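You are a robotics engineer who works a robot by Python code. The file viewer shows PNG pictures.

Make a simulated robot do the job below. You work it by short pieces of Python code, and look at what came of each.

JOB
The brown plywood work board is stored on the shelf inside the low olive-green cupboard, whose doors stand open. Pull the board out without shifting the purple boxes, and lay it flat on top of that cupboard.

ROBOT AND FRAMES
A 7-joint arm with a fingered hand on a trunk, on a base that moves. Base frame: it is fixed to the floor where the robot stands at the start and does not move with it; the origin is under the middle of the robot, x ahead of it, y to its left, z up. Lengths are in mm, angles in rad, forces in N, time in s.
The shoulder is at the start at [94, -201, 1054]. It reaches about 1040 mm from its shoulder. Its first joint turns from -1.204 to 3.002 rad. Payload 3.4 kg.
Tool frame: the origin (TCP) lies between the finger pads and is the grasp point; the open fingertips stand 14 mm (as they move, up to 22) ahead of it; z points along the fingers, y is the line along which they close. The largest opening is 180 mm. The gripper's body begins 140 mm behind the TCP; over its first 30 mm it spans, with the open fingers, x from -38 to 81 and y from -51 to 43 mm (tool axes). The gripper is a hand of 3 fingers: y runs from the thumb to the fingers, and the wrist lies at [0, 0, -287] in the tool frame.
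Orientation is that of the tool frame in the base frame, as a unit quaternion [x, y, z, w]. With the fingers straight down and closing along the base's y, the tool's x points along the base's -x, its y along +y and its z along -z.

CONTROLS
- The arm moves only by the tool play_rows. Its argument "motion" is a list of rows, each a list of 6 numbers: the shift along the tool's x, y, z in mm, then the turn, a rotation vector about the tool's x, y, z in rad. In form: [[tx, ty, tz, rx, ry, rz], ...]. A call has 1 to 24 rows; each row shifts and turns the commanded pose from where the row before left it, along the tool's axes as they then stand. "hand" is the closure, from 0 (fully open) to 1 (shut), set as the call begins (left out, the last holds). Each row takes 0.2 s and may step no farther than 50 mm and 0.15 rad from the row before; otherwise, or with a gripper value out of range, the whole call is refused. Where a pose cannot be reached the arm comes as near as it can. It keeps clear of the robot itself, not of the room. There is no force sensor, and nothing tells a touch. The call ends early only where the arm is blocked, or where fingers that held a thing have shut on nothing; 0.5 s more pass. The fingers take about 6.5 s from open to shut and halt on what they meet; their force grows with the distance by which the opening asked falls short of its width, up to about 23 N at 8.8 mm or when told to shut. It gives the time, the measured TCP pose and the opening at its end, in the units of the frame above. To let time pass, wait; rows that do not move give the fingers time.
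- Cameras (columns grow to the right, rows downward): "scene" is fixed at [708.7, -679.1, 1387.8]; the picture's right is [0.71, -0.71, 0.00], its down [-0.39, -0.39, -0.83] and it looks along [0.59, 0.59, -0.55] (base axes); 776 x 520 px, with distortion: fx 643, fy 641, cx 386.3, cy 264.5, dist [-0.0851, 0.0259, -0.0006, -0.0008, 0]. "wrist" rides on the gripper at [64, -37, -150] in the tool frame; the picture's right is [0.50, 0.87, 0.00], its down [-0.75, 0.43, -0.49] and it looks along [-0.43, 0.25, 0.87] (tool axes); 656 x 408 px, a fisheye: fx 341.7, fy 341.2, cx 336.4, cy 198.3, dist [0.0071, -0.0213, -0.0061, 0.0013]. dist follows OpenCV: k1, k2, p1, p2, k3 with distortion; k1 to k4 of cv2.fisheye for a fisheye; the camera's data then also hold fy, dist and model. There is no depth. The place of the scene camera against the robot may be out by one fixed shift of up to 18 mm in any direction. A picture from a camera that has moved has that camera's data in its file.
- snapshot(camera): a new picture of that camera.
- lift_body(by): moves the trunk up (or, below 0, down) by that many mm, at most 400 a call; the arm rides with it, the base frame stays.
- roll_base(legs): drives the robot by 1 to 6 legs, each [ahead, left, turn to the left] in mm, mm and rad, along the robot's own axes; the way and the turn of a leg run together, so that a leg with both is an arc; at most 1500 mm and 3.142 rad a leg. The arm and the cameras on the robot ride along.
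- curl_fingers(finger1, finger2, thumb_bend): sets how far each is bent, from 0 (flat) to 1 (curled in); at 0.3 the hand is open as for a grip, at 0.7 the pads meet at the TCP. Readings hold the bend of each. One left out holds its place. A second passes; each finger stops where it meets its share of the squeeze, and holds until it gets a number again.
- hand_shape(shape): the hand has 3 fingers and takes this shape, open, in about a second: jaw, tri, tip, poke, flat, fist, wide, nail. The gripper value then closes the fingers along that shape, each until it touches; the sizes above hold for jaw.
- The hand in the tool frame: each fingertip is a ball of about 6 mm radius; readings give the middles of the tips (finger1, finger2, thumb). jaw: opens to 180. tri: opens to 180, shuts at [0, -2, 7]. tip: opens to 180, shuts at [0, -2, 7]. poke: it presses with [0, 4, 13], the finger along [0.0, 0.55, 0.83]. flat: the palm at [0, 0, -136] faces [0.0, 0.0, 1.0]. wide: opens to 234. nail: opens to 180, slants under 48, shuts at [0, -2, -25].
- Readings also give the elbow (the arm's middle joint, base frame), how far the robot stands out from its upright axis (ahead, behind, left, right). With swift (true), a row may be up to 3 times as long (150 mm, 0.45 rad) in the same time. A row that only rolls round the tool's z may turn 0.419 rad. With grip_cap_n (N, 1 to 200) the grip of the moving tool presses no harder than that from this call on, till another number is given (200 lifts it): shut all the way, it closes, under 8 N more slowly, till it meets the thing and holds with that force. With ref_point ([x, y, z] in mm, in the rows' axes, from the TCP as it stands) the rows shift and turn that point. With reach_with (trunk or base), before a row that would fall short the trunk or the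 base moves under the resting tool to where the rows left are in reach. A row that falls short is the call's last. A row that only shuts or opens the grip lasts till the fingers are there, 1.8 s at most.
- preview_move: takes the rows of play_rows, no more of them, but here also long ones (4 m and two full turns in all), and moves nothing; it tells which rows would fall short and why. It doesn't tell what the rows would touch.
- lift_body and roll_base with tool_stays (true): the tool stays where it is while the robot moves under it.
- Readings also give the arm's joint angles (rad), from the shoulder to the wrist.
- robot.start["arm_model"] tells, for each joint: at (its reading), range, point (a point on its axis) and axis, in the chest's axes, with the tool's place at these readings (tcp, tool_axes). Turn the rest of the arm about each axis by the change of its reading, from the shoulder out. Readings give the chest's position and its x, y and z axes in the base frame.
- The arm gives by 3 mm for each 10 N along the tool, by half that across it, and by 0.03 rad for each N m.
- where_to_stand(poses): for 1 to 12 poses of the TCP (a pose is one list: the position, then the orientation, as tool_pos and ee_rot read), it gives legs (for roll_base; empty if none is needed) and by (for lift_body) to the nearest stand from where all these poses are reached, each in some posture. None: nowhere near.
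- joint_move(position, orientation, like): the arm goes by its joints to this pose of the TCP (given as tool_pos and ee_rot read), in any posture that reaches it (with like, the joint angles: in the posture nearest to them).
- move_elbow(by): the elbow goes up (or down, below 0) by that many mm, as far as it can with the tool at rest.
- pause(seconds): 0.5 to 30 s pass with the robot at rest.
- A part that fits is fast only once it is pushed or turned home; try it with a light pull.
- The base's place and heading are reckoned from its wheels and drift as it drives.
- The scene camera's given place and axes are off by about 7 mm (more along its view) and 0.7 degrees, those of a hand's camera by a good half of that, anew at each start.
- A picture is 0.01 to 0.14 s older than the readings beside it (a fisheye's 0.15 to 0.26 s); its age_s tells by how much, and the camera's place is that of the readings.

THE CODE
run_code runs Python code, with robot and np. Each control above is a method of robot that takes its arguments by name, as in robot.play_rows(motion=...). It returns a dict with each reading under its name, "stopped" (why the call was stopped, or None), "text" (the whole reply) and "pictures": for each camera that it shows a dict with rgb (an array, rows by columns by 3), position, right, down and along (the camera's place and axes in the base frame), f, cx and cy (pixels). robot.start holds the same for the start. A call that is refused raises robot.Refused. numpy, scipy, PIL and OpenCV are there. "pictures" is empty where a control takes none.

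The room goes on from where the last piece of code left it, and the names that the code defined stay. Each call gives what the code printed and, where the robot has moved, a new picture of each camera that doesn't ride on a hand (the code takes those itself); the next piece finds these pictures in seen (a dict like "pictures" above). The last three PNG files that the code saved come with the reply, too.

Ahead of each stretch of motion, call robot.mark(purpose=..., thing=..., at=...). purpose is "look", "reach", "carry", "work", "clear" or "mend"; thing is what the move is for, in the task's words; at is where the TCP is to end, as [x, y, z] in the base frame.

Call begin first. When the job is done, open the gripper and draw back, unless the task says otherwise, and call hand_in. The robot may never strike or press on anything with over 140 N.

Request:
begin()

```text
The code runs in /workdir/runs/start0.
clock: 0.0
tool_pos: [362.3, 255.3, 604.2]
ee_rot: [-0.001, 1.0, 0.0, -0.002]
opening: 180.1
shape: jaw
bend: [0.3, 0.3, 0.3]
fingertips: [[82.8, 48.2, 6.8], [-83.5, 48.4, 6.4], [-0.1, -95.6, 6.8]]
joint angles: [1.634, -0.241, -1.824, 1.461, -1.737, 1.349, -2.969]
elbow: [452.9, -80.5, 976.1]
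trunk travel left (down, up): [-164.0, 378.0]
robot x, y, heading: [-2.5, 0.7, -0.003]
stands out: [525.0, 260.0, 312.0, 273.0]
chest position: [78.7, -0.4, 1057.9]
chest axes: [[0.9677, 0.0001, -0.2521], [0.0, 1.0, 0.0004], [0.2521, -0.0004, 0.9677]]
at 0 s; pictures: scene
```

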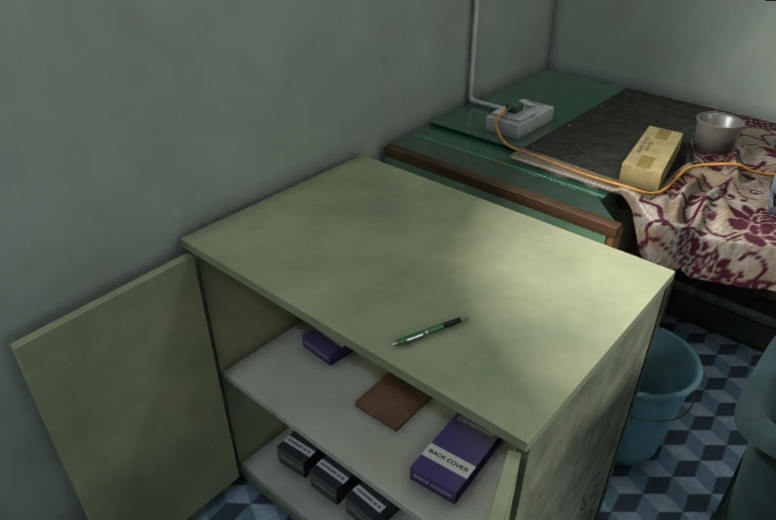

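```python
import json
from PIL import Image
s=robot.start
for k,v in s.items():
    if k not in('pictures',): print(k, v)
p=s['pictures']['scene']
print({k:v for k,v in p.items() if k!='rgb'})
im=Image.fromarray(p['rgb']); im.resize((1552,1040),Image.LANCZOS).save('sc.png')
w=robot.snapshot(camera='wrist')
pw=w['pictures']['wrist']
print({k:v for k,v in pw.items() if k!='rgb'})
Image.fromarray(pw['rgb']).resize((1312,816),Image.LANCZOS).save('w.png')
```

```text
stopped None
text clock: 0.0
tool_pos: [362.3, 255.3, 604.2]
ee_rot: [-0.001, 1.0, 0.0, -0.002]
opening: 180.1
shape: jaw
bend: [0.3, 0.3, 0.3]
fingertips: [[82.8, 48.2, 6.8], [-83.5, 48.4, 6.4], [-0.1, -95.6, 6.8]]
joint angles: [1.634, -0.241, -1.824, 1.461, -1.737, 1.349, -2.969]
elbow: [452.9, -80.5, 976.1]
trunk travel left (down, up): [-164.0, 378.0]
robot x, y, heading: [-2.5, 0.7, -0.003]
stands out: [525.0, 260.0, 312.0, 273.0]
chest position: [78.7, -0.4, 1057.9]
chest axes: [[0.9677, 0.0001, -0.2521], [0.0, 1.0, 0.0004], [0.2521, -0.0004, 0.9677]]
clock 0.0
tool_pos [362.3, 255.3, 604.2]
ee_rot [-0.001, 1.0, 0.0, -0.002]
opening 180.1
shape jaw
bend [0.3, 0.3, 0.3]
fingertips [[82.8, 48.2, 6.8], [-83.5, 48.4, 6.4], [-0.1, -95.6, 6.8]]
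joint angles [1.634, -0.241, -1.824, 1.461, -1.737, 1.349, -2.969]
elbow [452.9, -80.5, 976.1]
trunk travel left (down, up) [-164.0, 378.0]
robot x, y, heading [-2.5, 0.7, -0.003]
stands out [525.0, 260.0, 312.0, 273.0]
chest position [78.7, -0.4, 1057.9]
chest axes [[0.9677, 0.0001, -0.2521], [0.0, 1.0, 0.0004], [0.2521, -0.0004, 0.9677]]
arm_model {'at': [1.63345, -0.24086, -1.82317, 1.46084, -1.73695, 1.34879, -2.96828], 'range': [[-1.15192, 2.96706], [-0.40143, 2.56563], [-2.56563, 2.56563], [0.03491, 2.51327], [-2.86234, 2.86234], [-2.00713, 2.00713], [-3.00197, 3.00197]], 'point': [[15.3, -125.7, -0.2], [15.3, -200.6, -0.2], [127.1, -173.0, 7.3], [381.3, -78.6, 16.3], [400.9, 34.9, -9.8], [312.1, 255.5, -88.4], [326.1, 255.5, -141.5]], 'axis': [[-0.0001, -1.0, 0.0004], [0.067, -0.0004, -0.9978], [0.969, 0.2384, 0.0649], [-0.1242, 0.2428, 0.9621], [-0.1059, 0.9608, -0.2562], [-0.9525, -0.1721, -0.2514], [0.2553, -0.0004, -0.9669]], 'slides': [False, False, False, False, False, False, False], 'tcp': [385.4, 255.4, -366.1], 'tool_axes': [[-0.9669, 0.0003, -0.2553], [0.0004, 1.0, -0.0003], [0.2553, -0.0004, -0.9669]]}
{'position': array([ 708.7, -679.1, 1387.8]), 'right': array([ 0.7057, -0.7085,  0.    ]), 'down': array([-0.392 , -0.3905, -0.833 ]), 'along': array([ 0.5902,  0.5878, -0.5533]), 'f': 643.0, 'cx': 386.3, 'cy': 264.5, 'fy': 641.0, 'dist': array([-0.0851,  0.0259, -0.0006, -0.0008,  0.    ]), 'model': 'radial', 'age_s': 0.033}
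{'position': array([298.9, 218.2, 755.5]), 'right': array([-4.982e-01,  8.671e-01,  7.000e-04]), 'down': array([0.7549, 0.4334, 0.4922]), 'along': array([ 0.4265,  0.2458, -0.8705]), 'f': 341.7, 'cx': 336.4, 'cy': 198.3, 'fy': 341.2, 'dist': array([ 0.0071, -0.0213, -0.0061,  0.0013]), 'model': 'fisheye', 'age_s': 0.216}
at 0 s; pictures: sc.png, w.png
```

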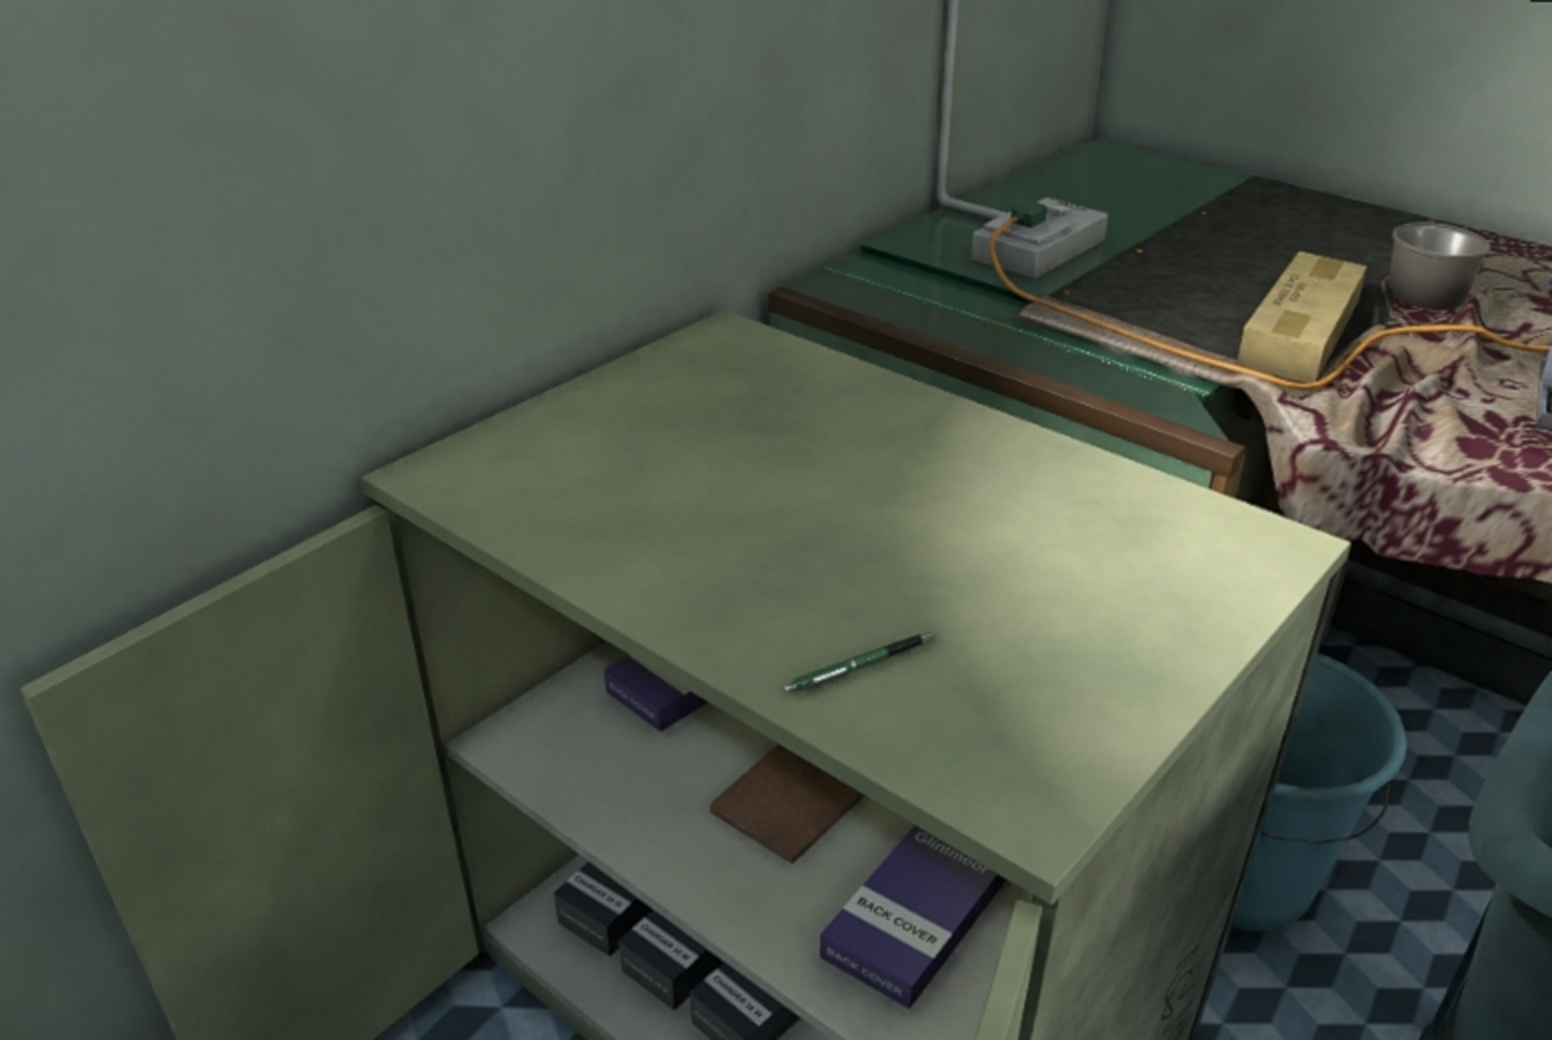

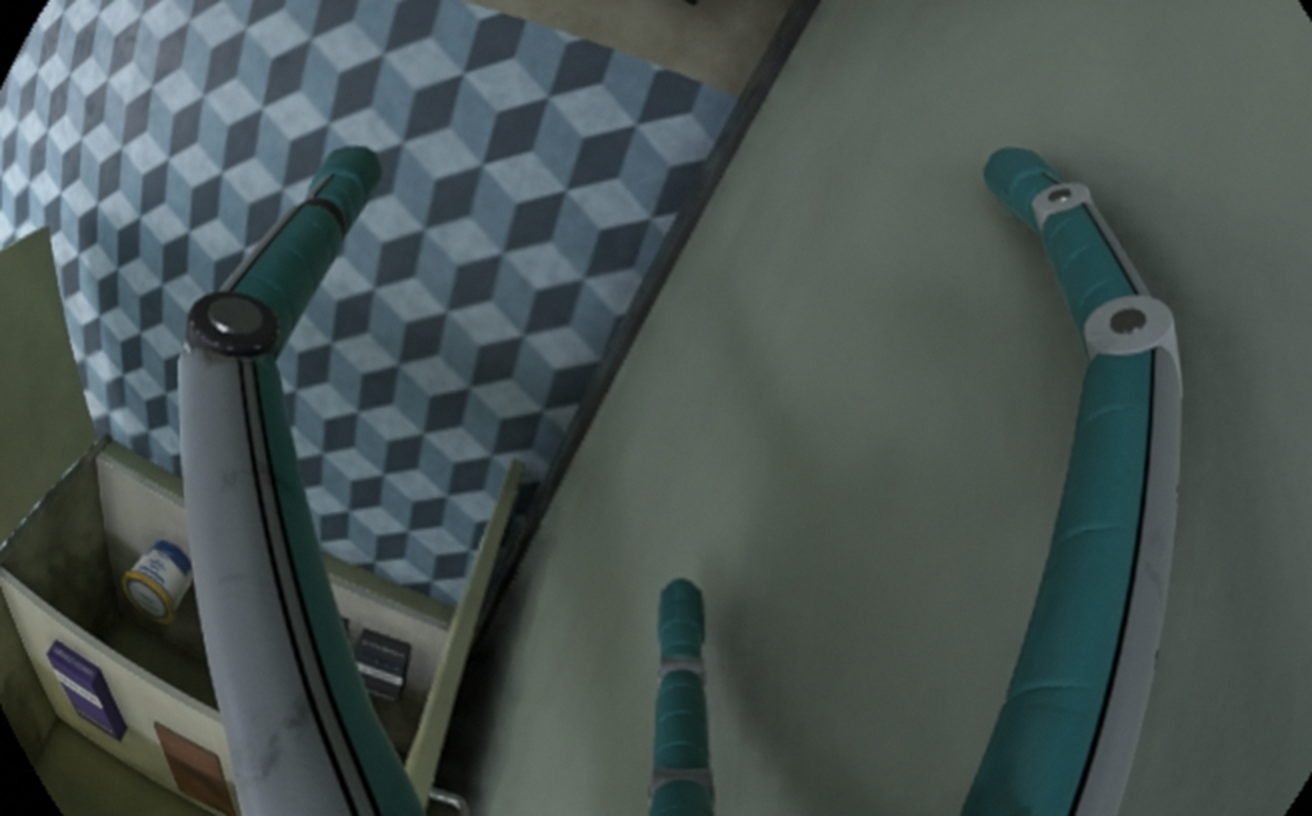

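```python
import cv2
from scipy.spatial.transform import Rotation as Rot
def Kmat(p): return np.array([[p['f'],0,p['cx']],[0,p['fy'],p['cy']],[0,0,1.]])
def Rc(p): return np.stack([p['right'],p['down'],p['along']],1)
def ray(p,u,v):
    pt=np.array([[[u,v]]],float)
    if p['model']=='fisheye': n=cv2.fisheye.undistortPoints(pt,Kmat(p),np.array(p['dist'],float))[0,0]
    else: n=cv2.undistortPoints(pt,Kmat(p),np.array(p['dist'],float))[0,0]
    d=Rc(p)@np.array([n[0],n[1],1]); return d/np.linalg.norm(d)
def proj(p,X):
    X=np.atleast_2d(np.array(X,float)); c=(X-p['position'])@Rc(p)
    if p['model']=='fisheye':
        r=np.hypot(c[:,0],c[:,1]); th=np.arctan2(r,c[:,2]); k=p['dist']
        td=th*(1+k[0]*th**2+k[1]*th**4+k[2]*th**6+k[3]*th**8)
        return np.stack([p['cx']+p['f']*td*c[:,0]/r,p['cy']+p['fy']*td*c[:,1]/r],1)
    return cv2.projectPoints(c,np.zeros(3),np.zeros(3),Kmat(p),np.array(p['dist'],float))[0][:,0]
def onz(p,u,v,z):
    d=ray(p,u,v); return p['position']+d*(z-p['position'][2])/d[2]
def onax(p,u,v,ax,val):
    d=ray(p,u,v); return p['position']+d*(val-p['position'][ax])/d[ax]
def tri(*obs):
    A=np.zeros((3,3));b=np.zeros(3)
    for p,u,v in obs:
        d=ray(p,u,v);M=np.eye(3)-np.outer(d,d);A+=M;b+=M@p['position']
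    X=np.linalg.solve(A,b)
    return X,[float(np.linalg.norm(np.cross(X-p['position'],ray(p,u,v)))) for p,u,v in obs]
def crop(p,x0,y0,x1,y1,sc,name,gain=1.0,gamma=1.0,grid=20,pts=None):
    a=p['rgb'][y0:y1,x0:x1].astype(float)/255
    a=np.clip(gain*a**gamma,0,1)
    a=cv2.resize((a*255).astype(np.uint8),None,fx=sc,fy=sc,interpolation=cv2.INTER_CUBIC)
    a=np.ascontiguousarray(a)
    for x in range((x0//grid+1)*grid,x1,grid):
        X=int((x-x0+.5)*sc); cv2.line(a,(X,0),(X,8),(255,255,0),1); cv2.putText(a,str(x),(X-12,20),0,0.4,(255,255,0),1)
    for y in range((y0//grid+1)*grid,y1,grid):
        Y=int((y-y0+.5)*sc); cv2.line(a,(0,Y),(8,Y),(255,255,0),1); cv2.putText(a,str(y),(10,Y+4),0,0.4,(255,255,0),1)
    if pts is not None:
        for u,v in pts: cv2.circle(a,(int((u-x0+.5)*sc),int((v-y0+.5)*sc)),3,(255,0,0),1)
    Image.fromarray(a).save(name)
np.set_printoptions(precision=1,suppress=True,linewidth=160)
S0=s['pictures']['scene']; W0=pw
crop(W0,0,200,260,408,5,'a.png',1.3,0.8)
crop(S0,200,300,540,520,4,'b.png',1.3,0.8)
```

```text
at 0 s; pictures: a.png, b.png
```

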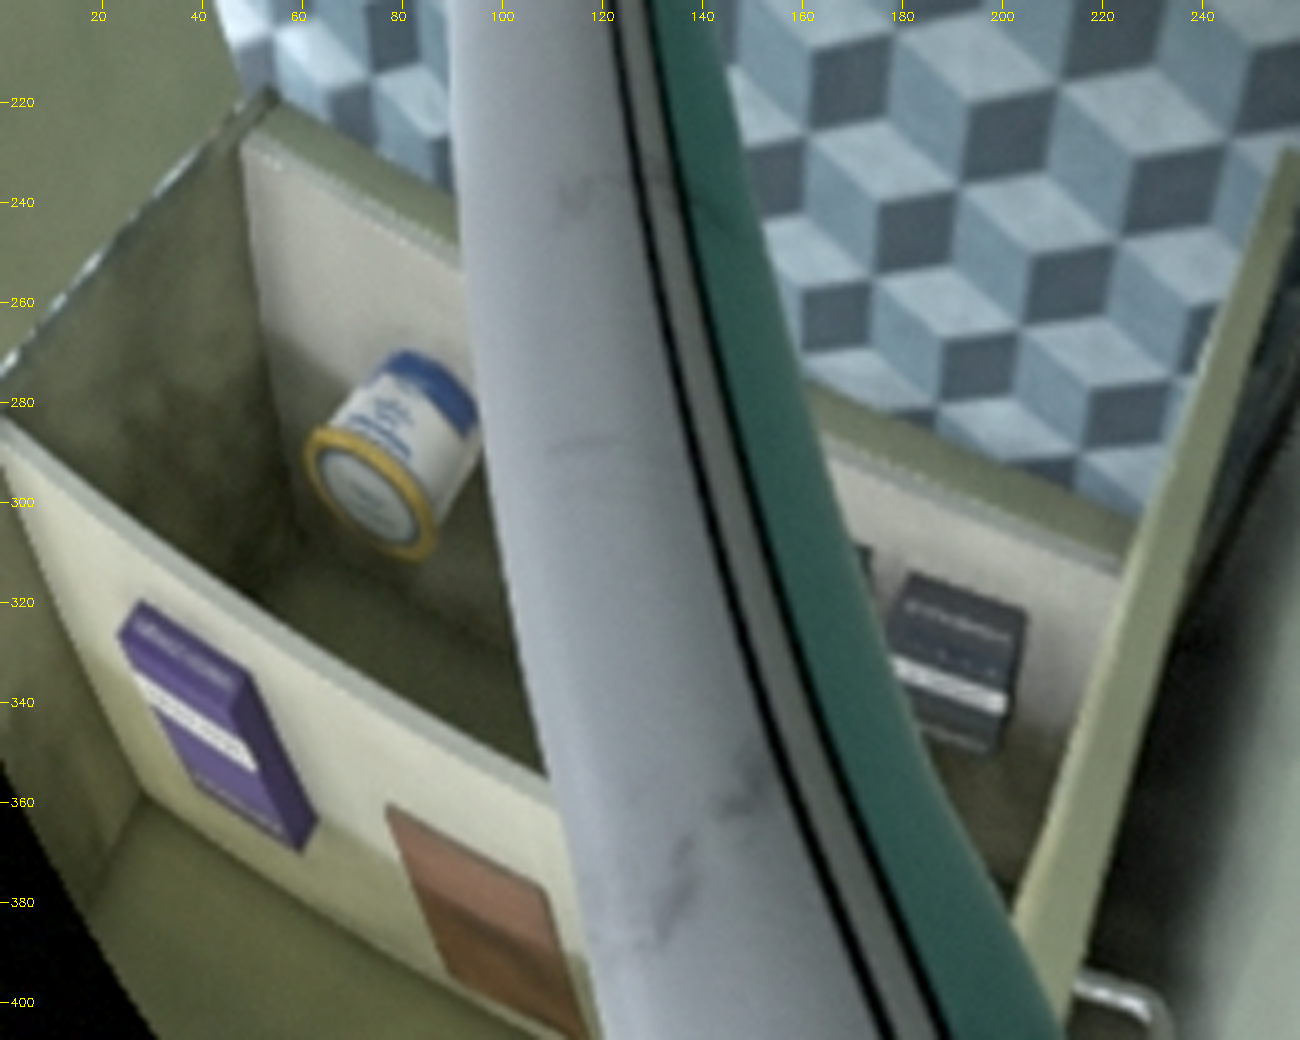

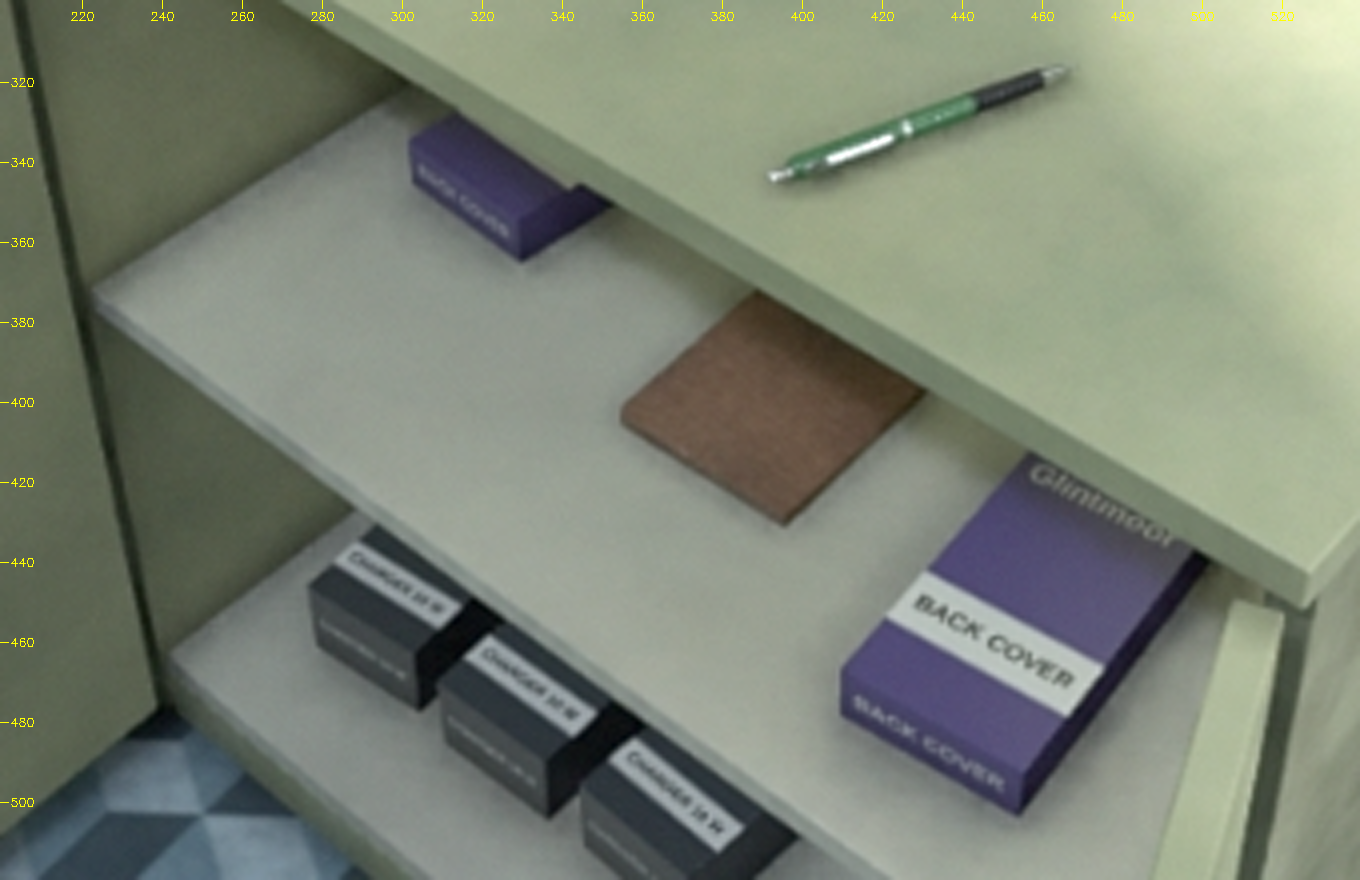

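```python
for n,a,b in [('bFR',(395.5,429),(77,360.5)),('bFL',(355,403),(108,377)),('pFRb',(454,503),(27.5,319.5)),('pFLb',(409.5,478),(49,333.5)),('pFLt',(409.5,467),(45.5,342)),('pFRt',(455,491),(23,326.5)),('chFLb',(278.5,459),(205,321.5)),('chFRb',(304,477),(181.5,313.5))]:
    print(n,tri((S0,*a),(W0,*b)))
for z in (650,700,720,750,780):
    print(z,[onz(S0,*q,z) for q in [(181.5,238.5),(527,445),(675,271.5),(362,155.5)]])
for z in (380,400,420,440):
    print(z,[onz(S0,*q,z) for q in [(223,371.5),(422,519)]])
```

```text
bFR (array([1358.2,  -61. ,  376.6]), [8.8939724420301, 8.893972442030138])
bFL (array([1350.1,   51.6,  376. ]), [9.183748457375932, 9.18374845737592])
pFRb (array([1309.2, -257.8,  371.6]), [6.995756602467152, 6.995756602467293])
pFLb (array([1291.5, -162.3,  373.6]), [7.381860582261779, 7.381860582261376])
pFLt (array([1293.1, -159.8,  404.6]), [6.154904484588031, 6.154904484588261])
pFRt (array([1309.7, -257.2,  404.1]), [8.271487473087447, 8.271487473087527])
chFLb (array([1277.7,  276.1,   60.7]), [8.794564009594628, 8.794564009594364])
chFRb (array([1291.1,  190.3,   58.5]), [6.195131591040579, 6.195131591040466])
650 [array([1248.1,  501.8,  650. ]), array([1301.1, -380.8,  650. ]), array([1899.8, -338.8,  650. ]), array([1839.2,  542.7,  650. ])]
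700 [array([1211.6,  421.8,  700. ]), array([1260.9, -401. ,  700. ]), array([1819.1, -361.8,  700. ]), array([1762.6,  459.9,  700. ])]
720 [array([1196.9,  389.8,  720. ]), array([1244.9, -409.1,  720. ]), array([1786.8, -371.1,  720. ]), array([1732. ,  426.8,  720. ])]
750 [array([1175. ,  341.8,  750. ]), array([1220.8, -421.2,  750. ]), array([1738.4, -384.9,  750. ]), array([1686. ,  377.1,  750. ])]
780 [array([1153.1,  293.7,  780. ]), array([1196.7, -433.4,  780. ]), array([1689.9, -398.7,  780. ]), array([1640. ,  327.4,  780. ])]
380 [array([1208.2,  343.1,  380. ]), array([1244.1, -236.3,  380. ])]
400 [array([1198.3,  322.8,  400. ]), array([1233.4, -245.1,  400. ])]
420 [array([1188.4,  302.5,  420. ]), array([1222.8, -253.8,  420. ])]
440 [array([1178.5,  282.2,  440. ]), array([1212.2, -262.6,  440. ])]
at 0 s; pictures: none, as the robot has not moved
```

```python
print('board wrist',[onz(W0,*q,378) for q in [(77,360.5),(108,377),(89,396.5),(116,407)]])
print('shelf wrist',[onz(W0,*q,372) for q in [(0,287),(50,324),(110,360),(29,358.5),(80,389)]])
print('rdoor top',[onz(S0,*q,703) for q in [(507.5,450),(520,453),(488,519),(503,519)]])
print('rdoor bottom',[onz(W0,*q,30) for q in [(24,114),(48,219)]])
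print('ldoor top',[onz(S0,*q,703) for q in [(11,344),(15,348.5),(193,256)]])
print('ldoor bottom',[onz(W0,*q,30) for q in [(256,230)]])
print('wall floor',[onz(W0,*q,0) for q in [(368,50),(330,125),(290,205),(268,245)]])
print('pen',[onz(S0,*q,733) for q in [(391,344),(467,317)]])
print('lbox',[onz(S0,*q,372) for q in [(302,345),(330,364.5),(352,350)]])
print('top',[onz(S0,*q,728) for q in [(181.5,238.5),(527,443),(675,271.5),(362,155.5)]])
# finger profile in tool frame
def T_of(r): return np.array(r['tool_pos'],float),Rot.from_quat(r['ee_rot']).as_matrix()
P0,R0=T_of(w)
WT=dict(W0); WT['position']=R0.T@(W0['position']-P0)
for k in('right','down','along'): WT[k]=R0.T@W0[k]
print(WT['position'],[np.round(WT[k],4).tolist() for k in('right','down','along')])
print('tips proj',proj(WT,w['fingertips']))
for q in [(177,86),(162,108),(117,160),(92,180),(138,180),(95,290),(160,270),(120,405),(210,405)]:
    print(q,onax(WT,*q,0,0))
crop(W0,60,40,620,408,2,'a.png',1.3,0.8,pts=proj(WT,w['fingertips']))
```

```text
board wrist [array([1334.7,  -61.2,  378. ]), array([1324. ,   49.5,  378. ]), array([1653.4,  -43.2,  378. ]), array([1598.2,   74.1,  378. ])]
shelf wrist [array([1223.8, -367.2,  372. ]), array([1208.4, -148.3,  372. ]), array([1203.6,   55.3,  372. ]), array([1699.2, -350.8,  372. ]), array([1642.9,  -84.7,  372. ])]
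rdoor top [array([1232.8, -388.3,  703. ]), array([1240.4, -403.5,  703. ]), array([1128.7, -435.6,  703. ]), array([1141.5, -448.8,  703. ])]
rdoor bottom [array([ 872. , -549.6,   30. ]), array([1222.5, -401.1,   30. ])]
ldoor top [array([829.9, 320.4, 703. ]), array([830.7, 303.8, 703. ]), array([1190.9,  340.7,  703. ])]
ldoor bottom [array([843. , 287.3,  30. ])]
wall floor [array([316.6, 307.5,   0. ]), array([508.5, 322.3,   0. ]), array([746. , 337.5,   0. ]), array([895.8, 340. ,   0. ])]
pen [array([1253.7, -146.6,  733. ]), array([1389.9, -187.6,  733. ])]
lbox [array([1400.2,  295.8,  372. ]), array([1402.5,  195.9,  372. ]), array([1473.1,  197.4,  372. ])]
top [array([1191.1,  377. ,  728. ]), array([1241.3, -410.4,  728. ]), array([1773.9, -374.7,  728. ]), array([1719.7,  413.5,  728. ])]
Traceback (most recent call last):
  File "code4", line 14, in <module>
    P0,R0=T_of(w)
          ~~~~^^^
  File "code4", line 13, in T_of
    def T_of(r): return np.array(r['tool_pos'],float),Rot.from_quat(r['ee_rot']).as_matrix()
                                 ~^^^^^^^^^^^^
KeyError: 'tool_pos'
at 0 s; pictures: none, as the robot has not moved
```

```python
print(w.keys(), w['text'])
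P0,R0=T_of(s)
WT=dict(W0); WT['position']=R0.T@(W0['position']-P0)
for k in('right','down','along'): WT[k]=R0.T@W0[k]
print(WT['position'],[np.round(WT[k],4).tolist() for k in('right','down','along')])
print('tips proj',proj(WT,s['fingertips']))
for q in [(177,86),(162,108),(117,160),(92,180),(138,180),(95,290),(160,270),(120,405),(210,405)]:
    print(q,onax(WT,*q,0,0))
crop(W0,60,40,620,408,2,'a.png',1.3,0.8,pts=proj(WT,s['fingertips']))
crop(S0,345,365,445,440,12,'b.png',1.5,0.8,grid=10)
crop(W0,65,345,130,408,14,'c.png',1.3,0.8,grid=10)
```

```text
dict_keys(['stopped', 'text', 'taken', 'pictures']) taken
[  64.1  -37.  -151. ] [[0.4965, 0.8681, 0.0013], [-0.7538, 0.4319, -0.4952], [-0.4305, 0.2449, 0.8688]]
tips proj [[504.   87. ]
 [338.  303.1]
 [170.7  87.8]]
(177, 86) [  0.  -94.6  12.5]
(162, 108) [  0.  -87.  -18.5]
(117, 160) [  0.  -79.3 -66.3]
(92, 180) [  0.  -79.6 -80.2]
(138, 180) [  0.  -68.7 -70.1]
(95, 290) [   0.   -58.6 -111.1]
(160, 270) [  0.  -48.1 -97.2]
(120, 405) [   0.   -43.7 -131.9]
(210, 405) [   0.   -27.8 -124.3]
at 0 s; pictures: a.png, b.png, c.png
```

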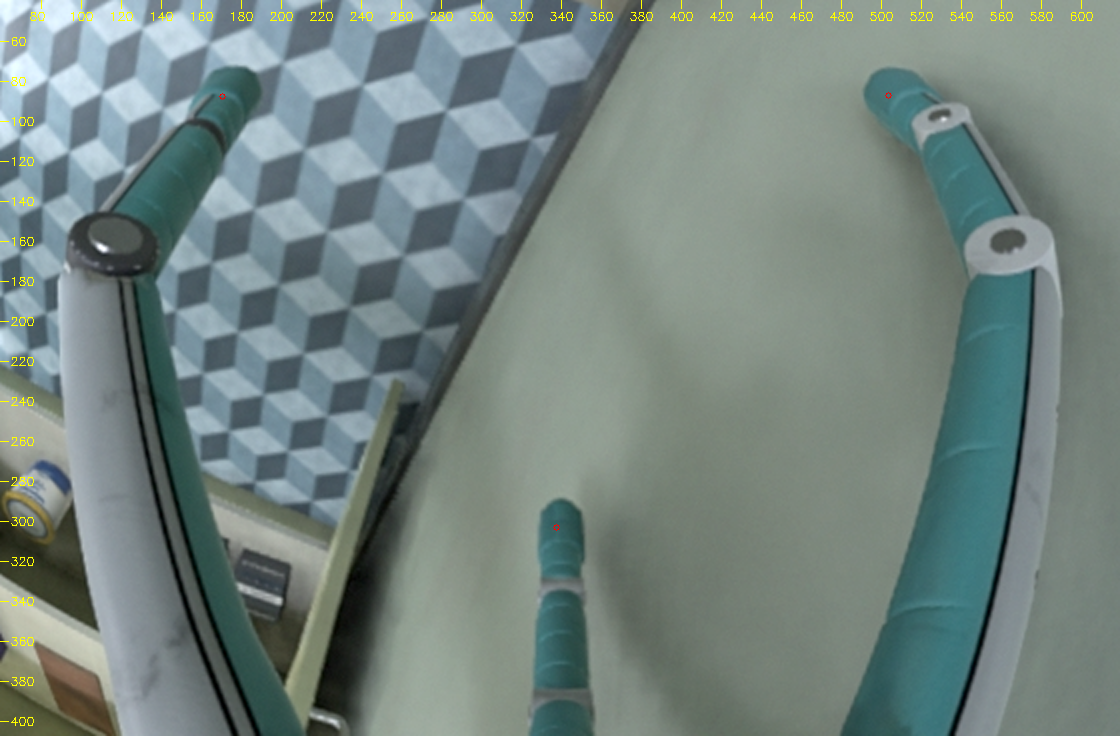

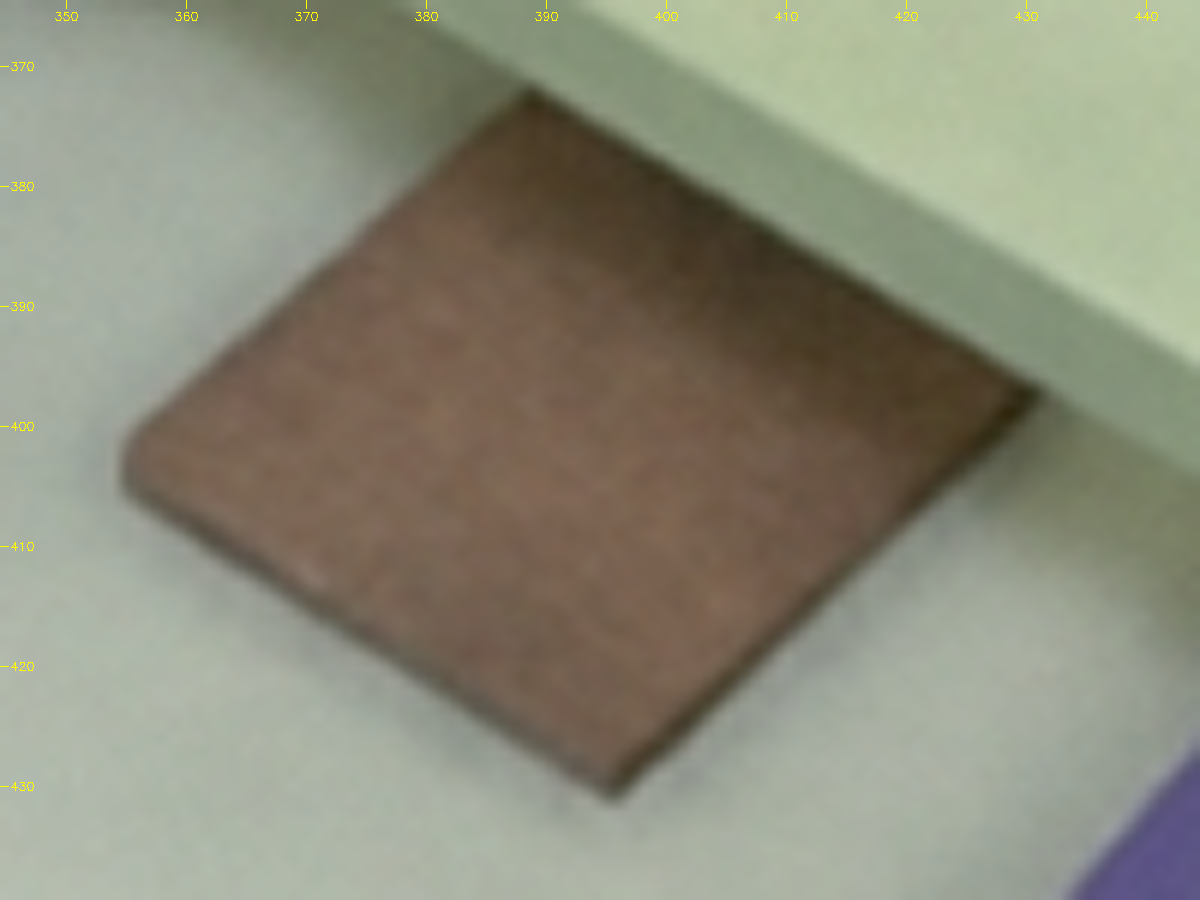

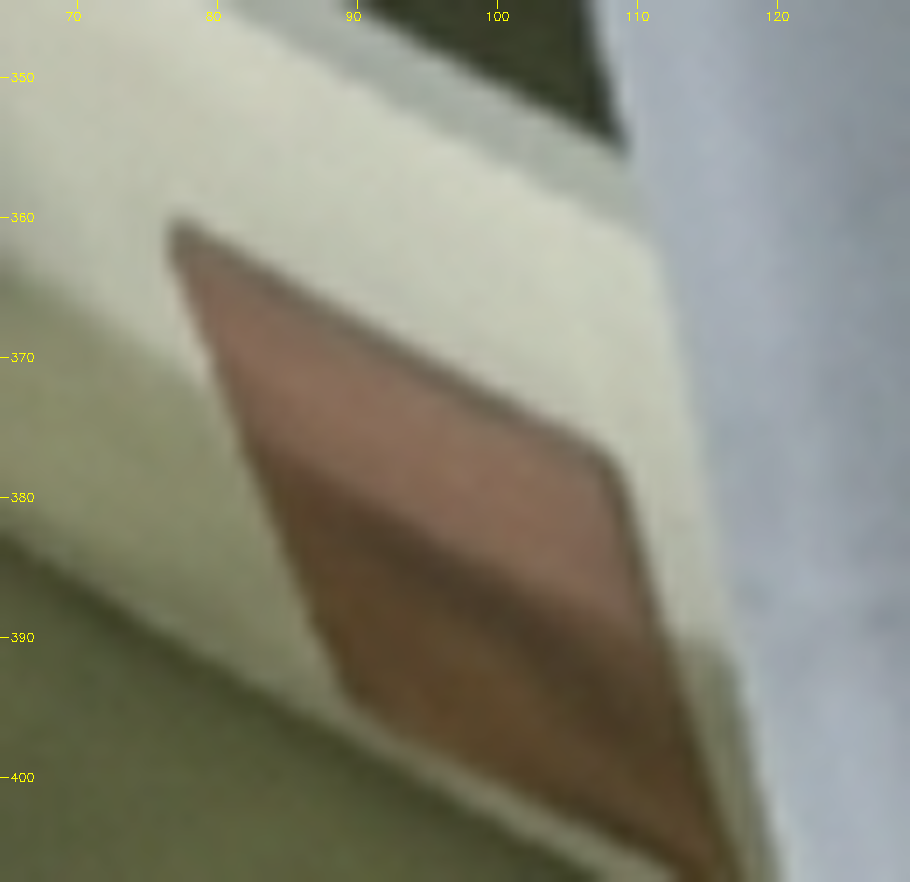

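```python
AM=s['arm_model']
def fk_chest(q):
    R=np.eye(3);t=np.zeros(3);pts=[];axs=[]
    for i in range(7):
        a=np.array(AM['axis'][i]);a/=np.linalg.norm(a);p=np.array(AM['point'][i])
        pts.append(R@p+t);axs.append(R@a)
        Ri=Rot.from_rotvec(a*(q[i]-AM['at'][i])).as_matrix()
        t=t+R@(p-Ri@p);R=R@Ri
    return R@np.array(AM['tcp'])+t,R@np.array(AM['tool_axes']).T,np.array(pts),np.array(axs)
def chest(r): return np.array(r['chest position']),np.array(r['chest axes']).T
def fk(q,C):
    p,R,pts,axs=fk_chest(q);return C[0]+C[1]@p,C[1]@R,C[0]+pts@C[1].T,axs@C[1].T
o=fk(s['joint angles'],chest(s));print(o[0],o[2])
PSI=0.063
def Rtool(phi,psi=PSI):
    z=np.array([np.cos(phi)*np.cos(psi),np.cos(phi)*np.sin(psi),-np.sin(phi)])
    x=np.array([np.sin(psi),-np.cos(psi),0]);return np.stack([x,np.cross(z,x),z],1)
def pose(p,R): return [float(v) for v in p]+[float(v) for v in Rot.from_matrix(R).as_quat()]
A=pose([1480,3,410],Rtool(0.6));B=pose([1235,-12,410],Rtool(0.6));Cc=pose([1180,-15,378],Rtool(0.1));C0=pose([1060,-22,378],Rtool(0.1));D=pose([980,-28,400],Rtool(0.1));E=pose([980,60,770],Rtool(0.1));F=pose([1180,80,735],Rtool(0.1));G=pose([1380,90,760],Rtool(0.6))
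for n,L in [('A',[A]),('ABC',[A,B,Cc,C0]),('A-D',[A,B,Cc,C0,D]),('all',[A,B,Cc,C0,D,E,F,G]),('EFG',[E,F,G])]:
    r=robot.where_to_stand(poses=L);print(n,r['text'])
```

```text
[359.5 254.9 606.4] [[  93.5 -126.1 1053.8]
 [  93.5 -201.  1053.8]
 [ 203.5 -173.4 1032.9]
 [ 451.8  -78.9  977.7]
 [ 464.2   34.6  947.5]
 [ 358.4  255.1  893.6]
 [ 358.6  255.1  838.7]]
A legs: [[675.0, 0.0, 0.0]]
by: -100.0
ABC legs: [[525.0, 0.0, 0.0], [0.0, 0.0, 0.524]]
by: -100.0
A-D legs: [[525.0, -150.0, 0.0], [0.0, 0.0, 0.524]]
by: -100.0
all legs: [[525.0, -150.0, 0.0], [0.0, 0.0, 0.524]]
by: -100.0
EFG legs: [[450.0, 0.0, 0.0]]
by: -100.0
at 0 s; pictures: scene
```

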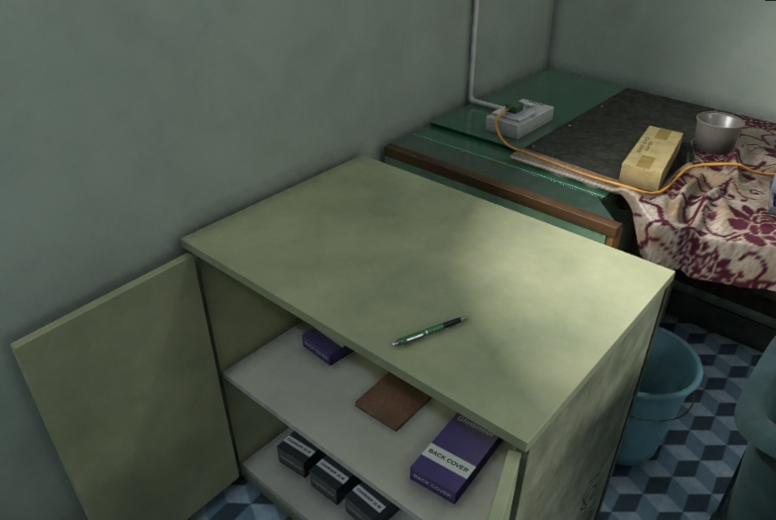

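```python
from scipy.optimize import least_squares
RNG=np.array(AM['range'])
def ik(p,R,C,q0,wq=1.0,bounds=True):
    q0=np.array(q0,float)
    def f(q):
        a,Rr,_,_=fk(q,C)
        return np.r_[a-p,300*Rot.from_matrix(R.T@Rr).as_rotvec(),wq*(q-q0)*np.array([1,1,1,1,.5,.5,.5])]
    r=least_squares(f,np.clip(q0,RNG[:,0]+.02,RNG[:,1]-.02),bounds=(RNG[:,0]+.01,RNG[:,1]-.01) if bounds else (-np.inf,np.inf))
    return r.x,np.linalg.norm(r.fun[:6])
def Cbase(x,y,h,cx=80,cz=900,pitch=0.255):
    Rz=Rot.from_euler('z',h).as_matrix()
    return np.array([x,y,0])+Rz@np.array([cx,0,cz]),Rz@Rot.from_euler('y',pitch).as_matrix()
def f2(q): return np.round(q,2).tolist()
print(fk(np.zeros(7),Cbase(0,0,0,0,1000,0))[:3])
seq=[('pre',[1200,-15,540],0.5),('A',[1480,3,410],0.6),('B',[1235,-12,410],0.6),('C0',[1060,-22,385],0.15),('C',[1180,-15,378],0.15),('D',[980,-28,400],0.15),('E',[980,40,770],0.15),('F',[1180,60,735],0.15),('G',[1380,70,760],0.6)]
for C in [Cbase(560,-60,0.3),Cbase(530,-80,0.5)]:
  for q0 in ([0.5,0.3,-0.6,1.5,0,0.5,-1.5],[0.5,0.3,-0.6,1.5,-1.5,0.8,0],[0.5,0.3,-0.6,1.5,1.5,-0.8,0],[0.5,0.3,-0.6,1.5,1.5,0.8,0],[0.5,0.3,-0.6,1.5,-1.5,-0.8,-2]):
    q=q0;print('---')
    for n,p_,ph in seq:
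        q,e=ik(np.array(p_,float),Rtool(ph),C,q)
        print(n,f2(q),round(e,1),fk(q,C)[2][3])
```

```text
(array([  19.6, -267.4,  -27.3]), array([[ 0.,  1.,  0.],
       [ 1., -0., -0.],
       [-0.,  0., -1.]]), array([[  15.3, -125.7,  999.8],
       [  15.3, -200.6,  999.8],
       [  15.8, -200.6,  884.4],
       [  49. , -200.7,  615.2],
       [  17.4, -200.8,  501.4],
       [  18.5, -267.3,  259.9],
       [  18.7, -267.3,  205. ]]))
---
pre [0.26, 0.27, -0.7, 2.15, -0.66, -1.35, -2.19] 0.0 [ 762.2 -294.3  520. ]
A [0.82, 0.2, -0.65, 1.08, -0.33, -0.81, -2.08] 0.0 [ 942.3 -210.1  588. ]
B [0.31, 0.34, -0.74, 1.83, -0.58, -1.16, -1.97] 0.0 [ 784.6 -312.5  527.7]
C0 [0.04, 0.43, -1.0, 1.63, -1.5, -1.24, -1.19] 0.0 [ 695.  -369.1  538.6]
C [0.23, 0.4, -0.92, 1.49, -1.38, -1.08, -1.18] 0.0 [ 757.9 -342.5  531.7]
D [-0.06, 0.44, -1.09, 1.7, -1.58, -1.36, -1.19] 0.0 [ 659.6 -384.6  548.6]
E [0.04, -0.12, -1.25, 2.42, -1.56, -1.45, -2.48] 0.0 [ 621.2 -172.6  523.6]
F [0.36, -0.06, -0.77, 2.19, -1.04, -1.3, -2.42] 0.0 [ 759.3 -161.6  518.1]
G [1.03, -0.06, -0.47, 1.73, -0.31, -1.69, -2.57] 0.0 [ 975.6 -101.7  643.8]
---
pre [-0.05, -0.39, 0.28, 2.25, -2.85, 0.78, -0.52] 66.5 [ 594.4 -114.3  544.1]
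A [0.85, -0.39, 0.91, 1.01, -2.85, 0.31, -1.11] 48.4 [885.7 -40.2 605.3]
B [0.05, -0.39, 0.35, 1.89, -2.85, 0.6, -0.59] 55.4 [ 629.1 -105.6  537.3]
C0 [-0.41, -0.28, -0.01, 1.77, -2.85, -0.36, -0.49] 0.0 [ 484.3 -181.7  585.4]
C [-0.12, -0.28, 0.11, 1.63, -2.85, -0.22, -0.5] 0.0 [ 578.3 -155.4  539.4]
D [-0.61, -0.25, -0.1, 1.84, -2.83, -0.49, -0.5] 0.0 [ 431.5 -205.4  628.9]
E [-0.65, -0.39, -1.06, 2.43, -1.84, -0.68, -2.35] 0.0 [ 410.8 -135.4  668.1]
F [0.14, -0.39, -0.6, 2.18, -1.13, -0.95, -2.66] 0.0 [649.1 -71.3 546.4]
G [0.99, -0.29, -0.26, 1.7, -0.52, -1.59, -2.79] 0.0 [932.4 -33.2 644.4]
---
pre [0.2, 0.19, -0.28, 2.34, 2.76, 1.31, 0.53] 0.0 [ 738.5 -281.3  515.2]
A [0.74, -0.13, 0.27, 1.21, 2.85, 0.69, 0.06] 0.1 [ 895.7 -121.   573.5]
B [0.09, -0.28, 0.1, 2.0, 2.85, 0.83, 0.04] 0.0 [ 653.4 -134.2  524.6]
C0 [-0.44, -0.39, 0.09, 1.9, 2.85, -0.26, 0.03] 6.9 [ 472.5 -146.3  601.3]
C [-0.13, -0.38, 0.18, 1.75, 2.79, -0.12, 0.07] 0.0 [ 568.4 -125.7  550.3]
D [-0.66, -0.39, 0.03, 1.98, 2.85, -0.38, 0.05] 13.6 [ 417.1 -161.6  651.9]
E [-1.02, -0.39, -0.59, 2.5, 2.85, -0.33, -0.39] 105.6 [ 350.9 -163.8  766.8]
F [0.1, -0.39, -0.35, 2.49, 2.42, 0.96, 0.07] 0.0 [642.3 -80.2 543.9]
G [0.97, -0.33, 0.07, 1.89, 2.65, 1.58, -0.03] 0.0 [925.4 -29.5 641.2]
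---
pre [0.27, 0.32, -0.38, 2.34, 2.78, 1.39, 0.67] 0.0 [ 778.8 -316.9  527.7]
A [0.74, -0.13, 0.27, 1.21, 2.85, 0.69, 0.06] 0.1 [ 895.8 -121.2  573.5]
B [0.09, -0.28, 0.1, 2.0, 2.85, 0.83, 0.04] 0.0 [ 653.5 -134.5  524.5]
C0 [-0.44, -0.39, 0.09, 1.9, 2.85, -0.26, 0.03] 6.9 [ 472.5 -146.3  601.3]
C [-0.13, -0.38, 0.18, 1.75, 2.79, -0.12, 0.07] 0.0 [ 568.4 -125.7  550.3]
D [-0.66, -0.39, 0.03, 1.98, 2.85, -0.38, 0.05] 13.6 [ 417.1 -161.6  651.9]
E [-1.02, -0.39, -0.59, 2.5, 2.85, -0.33, -0.39] 105.6 [ 350.9 -163.8  766.8]
F [0.1, -0.39, -0.35, 2.49, 2.42, 0.96, 0.07] 0.0 [642.3 -80.2 543.9]
G [0.97, -0.33, 0.07, 1.89, 2.65, 1.58, -0.03] 0.0 [925.4 -29.5 641.2]
---
pre [0.25, 0.25, -0.68, 2.15, -0.67, -1.34, -2.21] 0.0 [ 755.  -287.7  517.9]
A [0.81, 0.18, -0.63, 1.08, -0.34, -0.8, -2.1] 0.0 [ 940.1 -206.7  586.5]
B [0.3, 0.32, -0.72, 1.83, -0.59, -1.15, -1.99] 0.0 [ 778.8 -307.6  525.4]
C0 [0.03, 0.42, -0.98, 1.63, -1.51, -1.22, -1.19] 0.0 [ 689.6 -367.8  538.3]
C [0.21, 0.39, -0.9, 1.49, -1.39, -1.06, -1.18] 0.0 [ 753.2 -340.8  530.6]
D [-0.07, 0.43, -1.07, 1.7, -1.59, -1.34, -1.19] 0.0 [ 654.2 -383.9  549.1]
E [0.02, -0.12, -1.25, 2.42, -1.56, -1.43, -2.48] 0.0 [ 614.2 -172.4  525.4]
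F [0.35, -0.07, -0.77, 2.19, -1.05, -1.29, -2.43] 0.0 [ 754.2 -158.   518. ]
G [1.03, -0.07, -0.46, 1.73, -0.32, -1.68, -2.58] 0.0 [973.6 -98.6 643.3]
---
pre [0.22, 0.38, -0.53, 2.18, -0.62, -1.39, -2.1] 0.0 [ 783.  -314.3  531.4]
A [0.76, 0.35, -0.51, 1.11, -0.3, -0.81, -2.06] 0.0 [ 944.7 -213.9  589.9]
B [0.24, 0.42, -0.57, 1.85, -0.55, -1.18, -1.91] 0.0 [ 798.5 -323.9  537.7]
C0 [-0.02, 0.43, -0.84, 1.65, -1.46, -1.28, -1.17] 0.0 [ 709.3 -370.4  544.4]
C [0.15, 0.45, -0.75, 1.51, -1.34, -1.12, -1.16] 0.0 [ 770.3 -345.1  539.2]
D [-0.12, 0.43, -0.93, 1.72, -1.54, -1.4, -1.18] 0.0 [ 674.2 -384.5  553. ]
E [0.09, -0.11, -1.07, 2.45, -1.54, -1.5, -2.49] 0.0 [ 637.2 -170.8  518.7]
F [0.38, 0.03, -0.59, 2.23, -1.01, -1.35, -2.39] 0.0 [ 773.9 -170.1  517.4]
G [1.02, 0.11, -0.33, 1.76, -0.28, -1.7, -2.57] 0.0 [ 978.6 -101.4  641.6]
---
pre [1.88, 0.76, -2.18, 2.24, -2.85, 1.67, 2.18] 0.0 [1088.7 -282.8  895. ]
A [1.67, 0.57, -2.13, 1.08, -2.69, 0.74, 1.88] 0.0 [1089.4 -213.7  827.7]
B [1.79, 0.58, -2.37, 1.9, -2.85, 1.39, 2.37] 0.0 [1093.8 -220.8  861.5]
C0 [1.47, 0.11, -2.56, 1.81, -2.85, 2.0, 2.8] 59.6 [1031.   -64.6  740. ]
C [1.52, 0.15, -2.56, 1.65, -2.85, 1.91, 2.74] 35.5 [1042.5  -74.1  756.5]
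D [1.56, -0.12, -2.56, 1.9, -2.44, 2.0, 2.99] 98.2 [995.3  17.8 772.8]
E [2.54, -0.26, -2.08, 2.45, -1.76, 2.0, 2.99] 15.0 [ 899.5   36.  1124.3]
F [2.51, -0.02, -2.55, 2.25, -2.31, 1.69, 2.78] 0.0 [ 973.3  -37.9 1118.7]
G [2.59, 0.45, -2.56, 1.64, -1.99, 0.91, 1.76] 0.0 [1021.4 -213.9 1123.3]
---
pre [0.16, 0.26, -0.09, 2.36, 2.8, 1.34, 0.59] 0.0 [ 753.  -296.6  522.1]
A [0.81, -0.18, 0.71, 1.23, 2.85, 0.63, -0.23] 2.0 [883.4 -62.5 584.7]
B [0.13, -0.18, 0.24, 2.01, 2.85, 0.88, 0.16] 0.0 [ 665.3 -163.4  515.3]
C0 [-0.39, -0.39, 0.25, 1.94, 2.85, -0.19, 0.14] 26.1 [ 475.7 -179.4  590.2]
C [-0.07, -0.39, 0.38, 1.76, 2.85, -0.11, 0.06] 3.4 [ 568.5 -132.8  545. ]
D [-0.61, -0.39, 0.17, 2.04, 2.85, -0.28, 0.17] 40.9 [ 421.1 -206.6  639. ]
E [-0.64, -0.39, -0.19, 2.5, 2.85, -0.11, -0.11] 144.6 [ 413.6 -198.6  648. ]
F [0.18, -0.39, -0.11, 2.5, 2.45, 0.96, 0.06] 3.1 [644.8 -74.9 540.3]
G [1.0, -0.19, 0.25, 1.91, 2.66, 1.58, -0.06] 0.0 [924.2 -18.4 639.1]
---
pre [0.21, 0.41, -0.19, 2.35, 2.82, 1.42, 0.75] 0.0 [ 797.2 -332.9  540.4]
A [0.81, -0.17, 0.7, 1.23, 2.85, 0.63, -0.23] 2.0 [883.4 -62.8 584.6]
B [0.13, -0.18, 0.24, 2.01, 2.85, 0.88, 0.16] 0.0 [ 665.3 -163.4  515.3]
C0 [-0.39, -0.39, 0.25, 1.94, 2.85, -0.19, 0.14] 26.1 [ 475.7 -179.4  590.2]
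C [-0.07, -0.39, 0.38, 1.76, 2.85, -0.11, 0.06] 3.4 [ 568.5 -132.8  545. ]
D [-0.61, -0.39, 0.17, 2.04, 2.85, -0.28, 0.17] 40.9 [ 421.1 -206.6  639. ]
E [-0.64, -0.39, -0.19, 2.5, 2.85, -0.11, -0.11] 144.6 [ 413.6 -198.6  648. ]
F [0.18, -0.39, -0.11, 2.5, 2.45, 0.96, 0.06] 3.1 [644.8 -74.9 540.3]
G [1.0, -0.19, 0.25, 1.91, 2.66, 1.58, -0.06] 0.0 [924.2 -18.4 639.1]
---
pre [0.2, 0.34, -0.5, 2.17, -0.63, -1.37, -2.14] 0.0 [ 771.7 -304.8  526.7]
A [0.76, 0.33, -0.48, 1.11, -0.31, -0.81, -2.08] 0.0 [ 941.3 -208.8  587.3]
B [0.23, 0.39, -0.53, 1.85, -0.56, -1.16, -1.94] 0.0 [ 789.  -316.6  533.3]
C0 [-0.04, 0.42, -0.8, 1.64, -1.48, -1.26, -1.17] 0.0 [ 700.7 -368.7  543.8]
C [0.14, 0.43, -0.72, 1.5, -1.36, -1.1, -1.16] 0.0 [ 762.8 -342.7  537.1]
D [-0.15, 0.41, -0.89, 1.72, -1.57, -1.38, -1.18] 0.0 [ 665.4 -383.6  553.6]
E [0.07, -0.12, -1.06, 2.45, -1.55, -1.47, -2.49] 0.0 [ 626.3 -170.6  521. ]
F [0.37, 0.01, -0.58, 2.23, -1.01, -1.33, -2.41] 0.0 [ 766.4 -164.8  516.8]
G [1.02, 0.1, -0.31, 1.76, -0.3, -1.69, -2.58] 0.0 [975.8 -96.7 640.8]
at 0 s; pictures: none, as the robot has not moved
```

```python
C=chest(s);q0=np.array(s['joint angles'])
def wall_clear(P): return (322+0.063*(P[...,0]-362))-P[...,1]
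HP=np.array([[90,55,10],[-90,55,10],[0,-103,10],[81,-51,-150],[0,50,-287],[0,-50,-287],[50,0,-287],[-50,0,-287]],float)
qt=np.array([0.22,0.38,-0.6,2.0,-0.75,-1.25,-1.95])
print(fk(qt,C)[:2])
for t in np.linspace(0,1,11):
    p_,R_,pts,_=fk(q0+(qt-q0)*t,C);print(round(t,1),p_,wall_clear(p_+HP@R_.T).min().round(),pts[3],pts[5])
r=robot.preview_move(motion=[[0,-40,0,0,0,0]]*4);print({k:v for k,v in r.items() if k!='pictures'})
```

```text
(array([ 638.9, -247.4,  658.5]), array([[-0.4, -0.4,  0.8],
       [-0.9,  0.2, -0.4],
       [ 0. , -0.9, -0.4]]))
0.0 [359.5 254.9 606.4] 6.0 [451.8 -78.9 977.7] [358.4 255.1 893.6]
0.1 [275.6 344.1 649.2] -98.0 [ 445.1 -101.2  929.4] [356.  243.6 906. ]
0.2 [241.6 414.9 738. ] -165.0 [ 430.7 -124.2  882.1] [363.7 224.7 915.1]
0.3 [268.5 452.5 842.2] -179.0 [ 408.7 -148.1  837.2] [378.4 198.2 917.9]
0.4 [349.1 447.2 930.1] -147.0 [ 379.6 -172.6  796. ] [396.4 164.4 912.5]
0.5 [461.6 395.8 977.5] -98.0 [ 343.9 -197.7  759.9] [413.6 123.8 898.8]
0.6 [576.8 302.8 973.7] -13.0 [ 302.7 -223.2  730. ] [426.7  77.4 878. ]
0.7 [666.6 178.  922.6] 100.0 [ 257.1 -249.1  707.3] [432.9  26.5 852.4]
0.8 [710.6  35.2 839. ] 231.0 [ 208.5 -275.1  692.7] [430.7 -27.6 825. ]
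0.9 [ 700.3 -111.1  744.1] 359.0 [ 158.6 -301.1  686.6] [419.8 -83.1 798.8]
1.0 [ 638.9 -247.4  658.5] 419.0 [ 108.8 -326.9  689.1] [ 401.1 -138.4  776.9]
{'stopped': None, 'text': 'every row is in reach\nfingertips at the last pose, as now bent (base frame): [[279.0, 143.0, 599.0], [445.0, 143.0, 599.0], [362.0, -1.0, 599.0]]', 'every row is in reach': '', 'fingertips at the last pose, as now bent (base frame)': [[279.0, 143.0, 599.0], [445.0, 143.0, 599.0], [362.0, -1.0, 599.0]]}
at 0 s; pictures: scene
```

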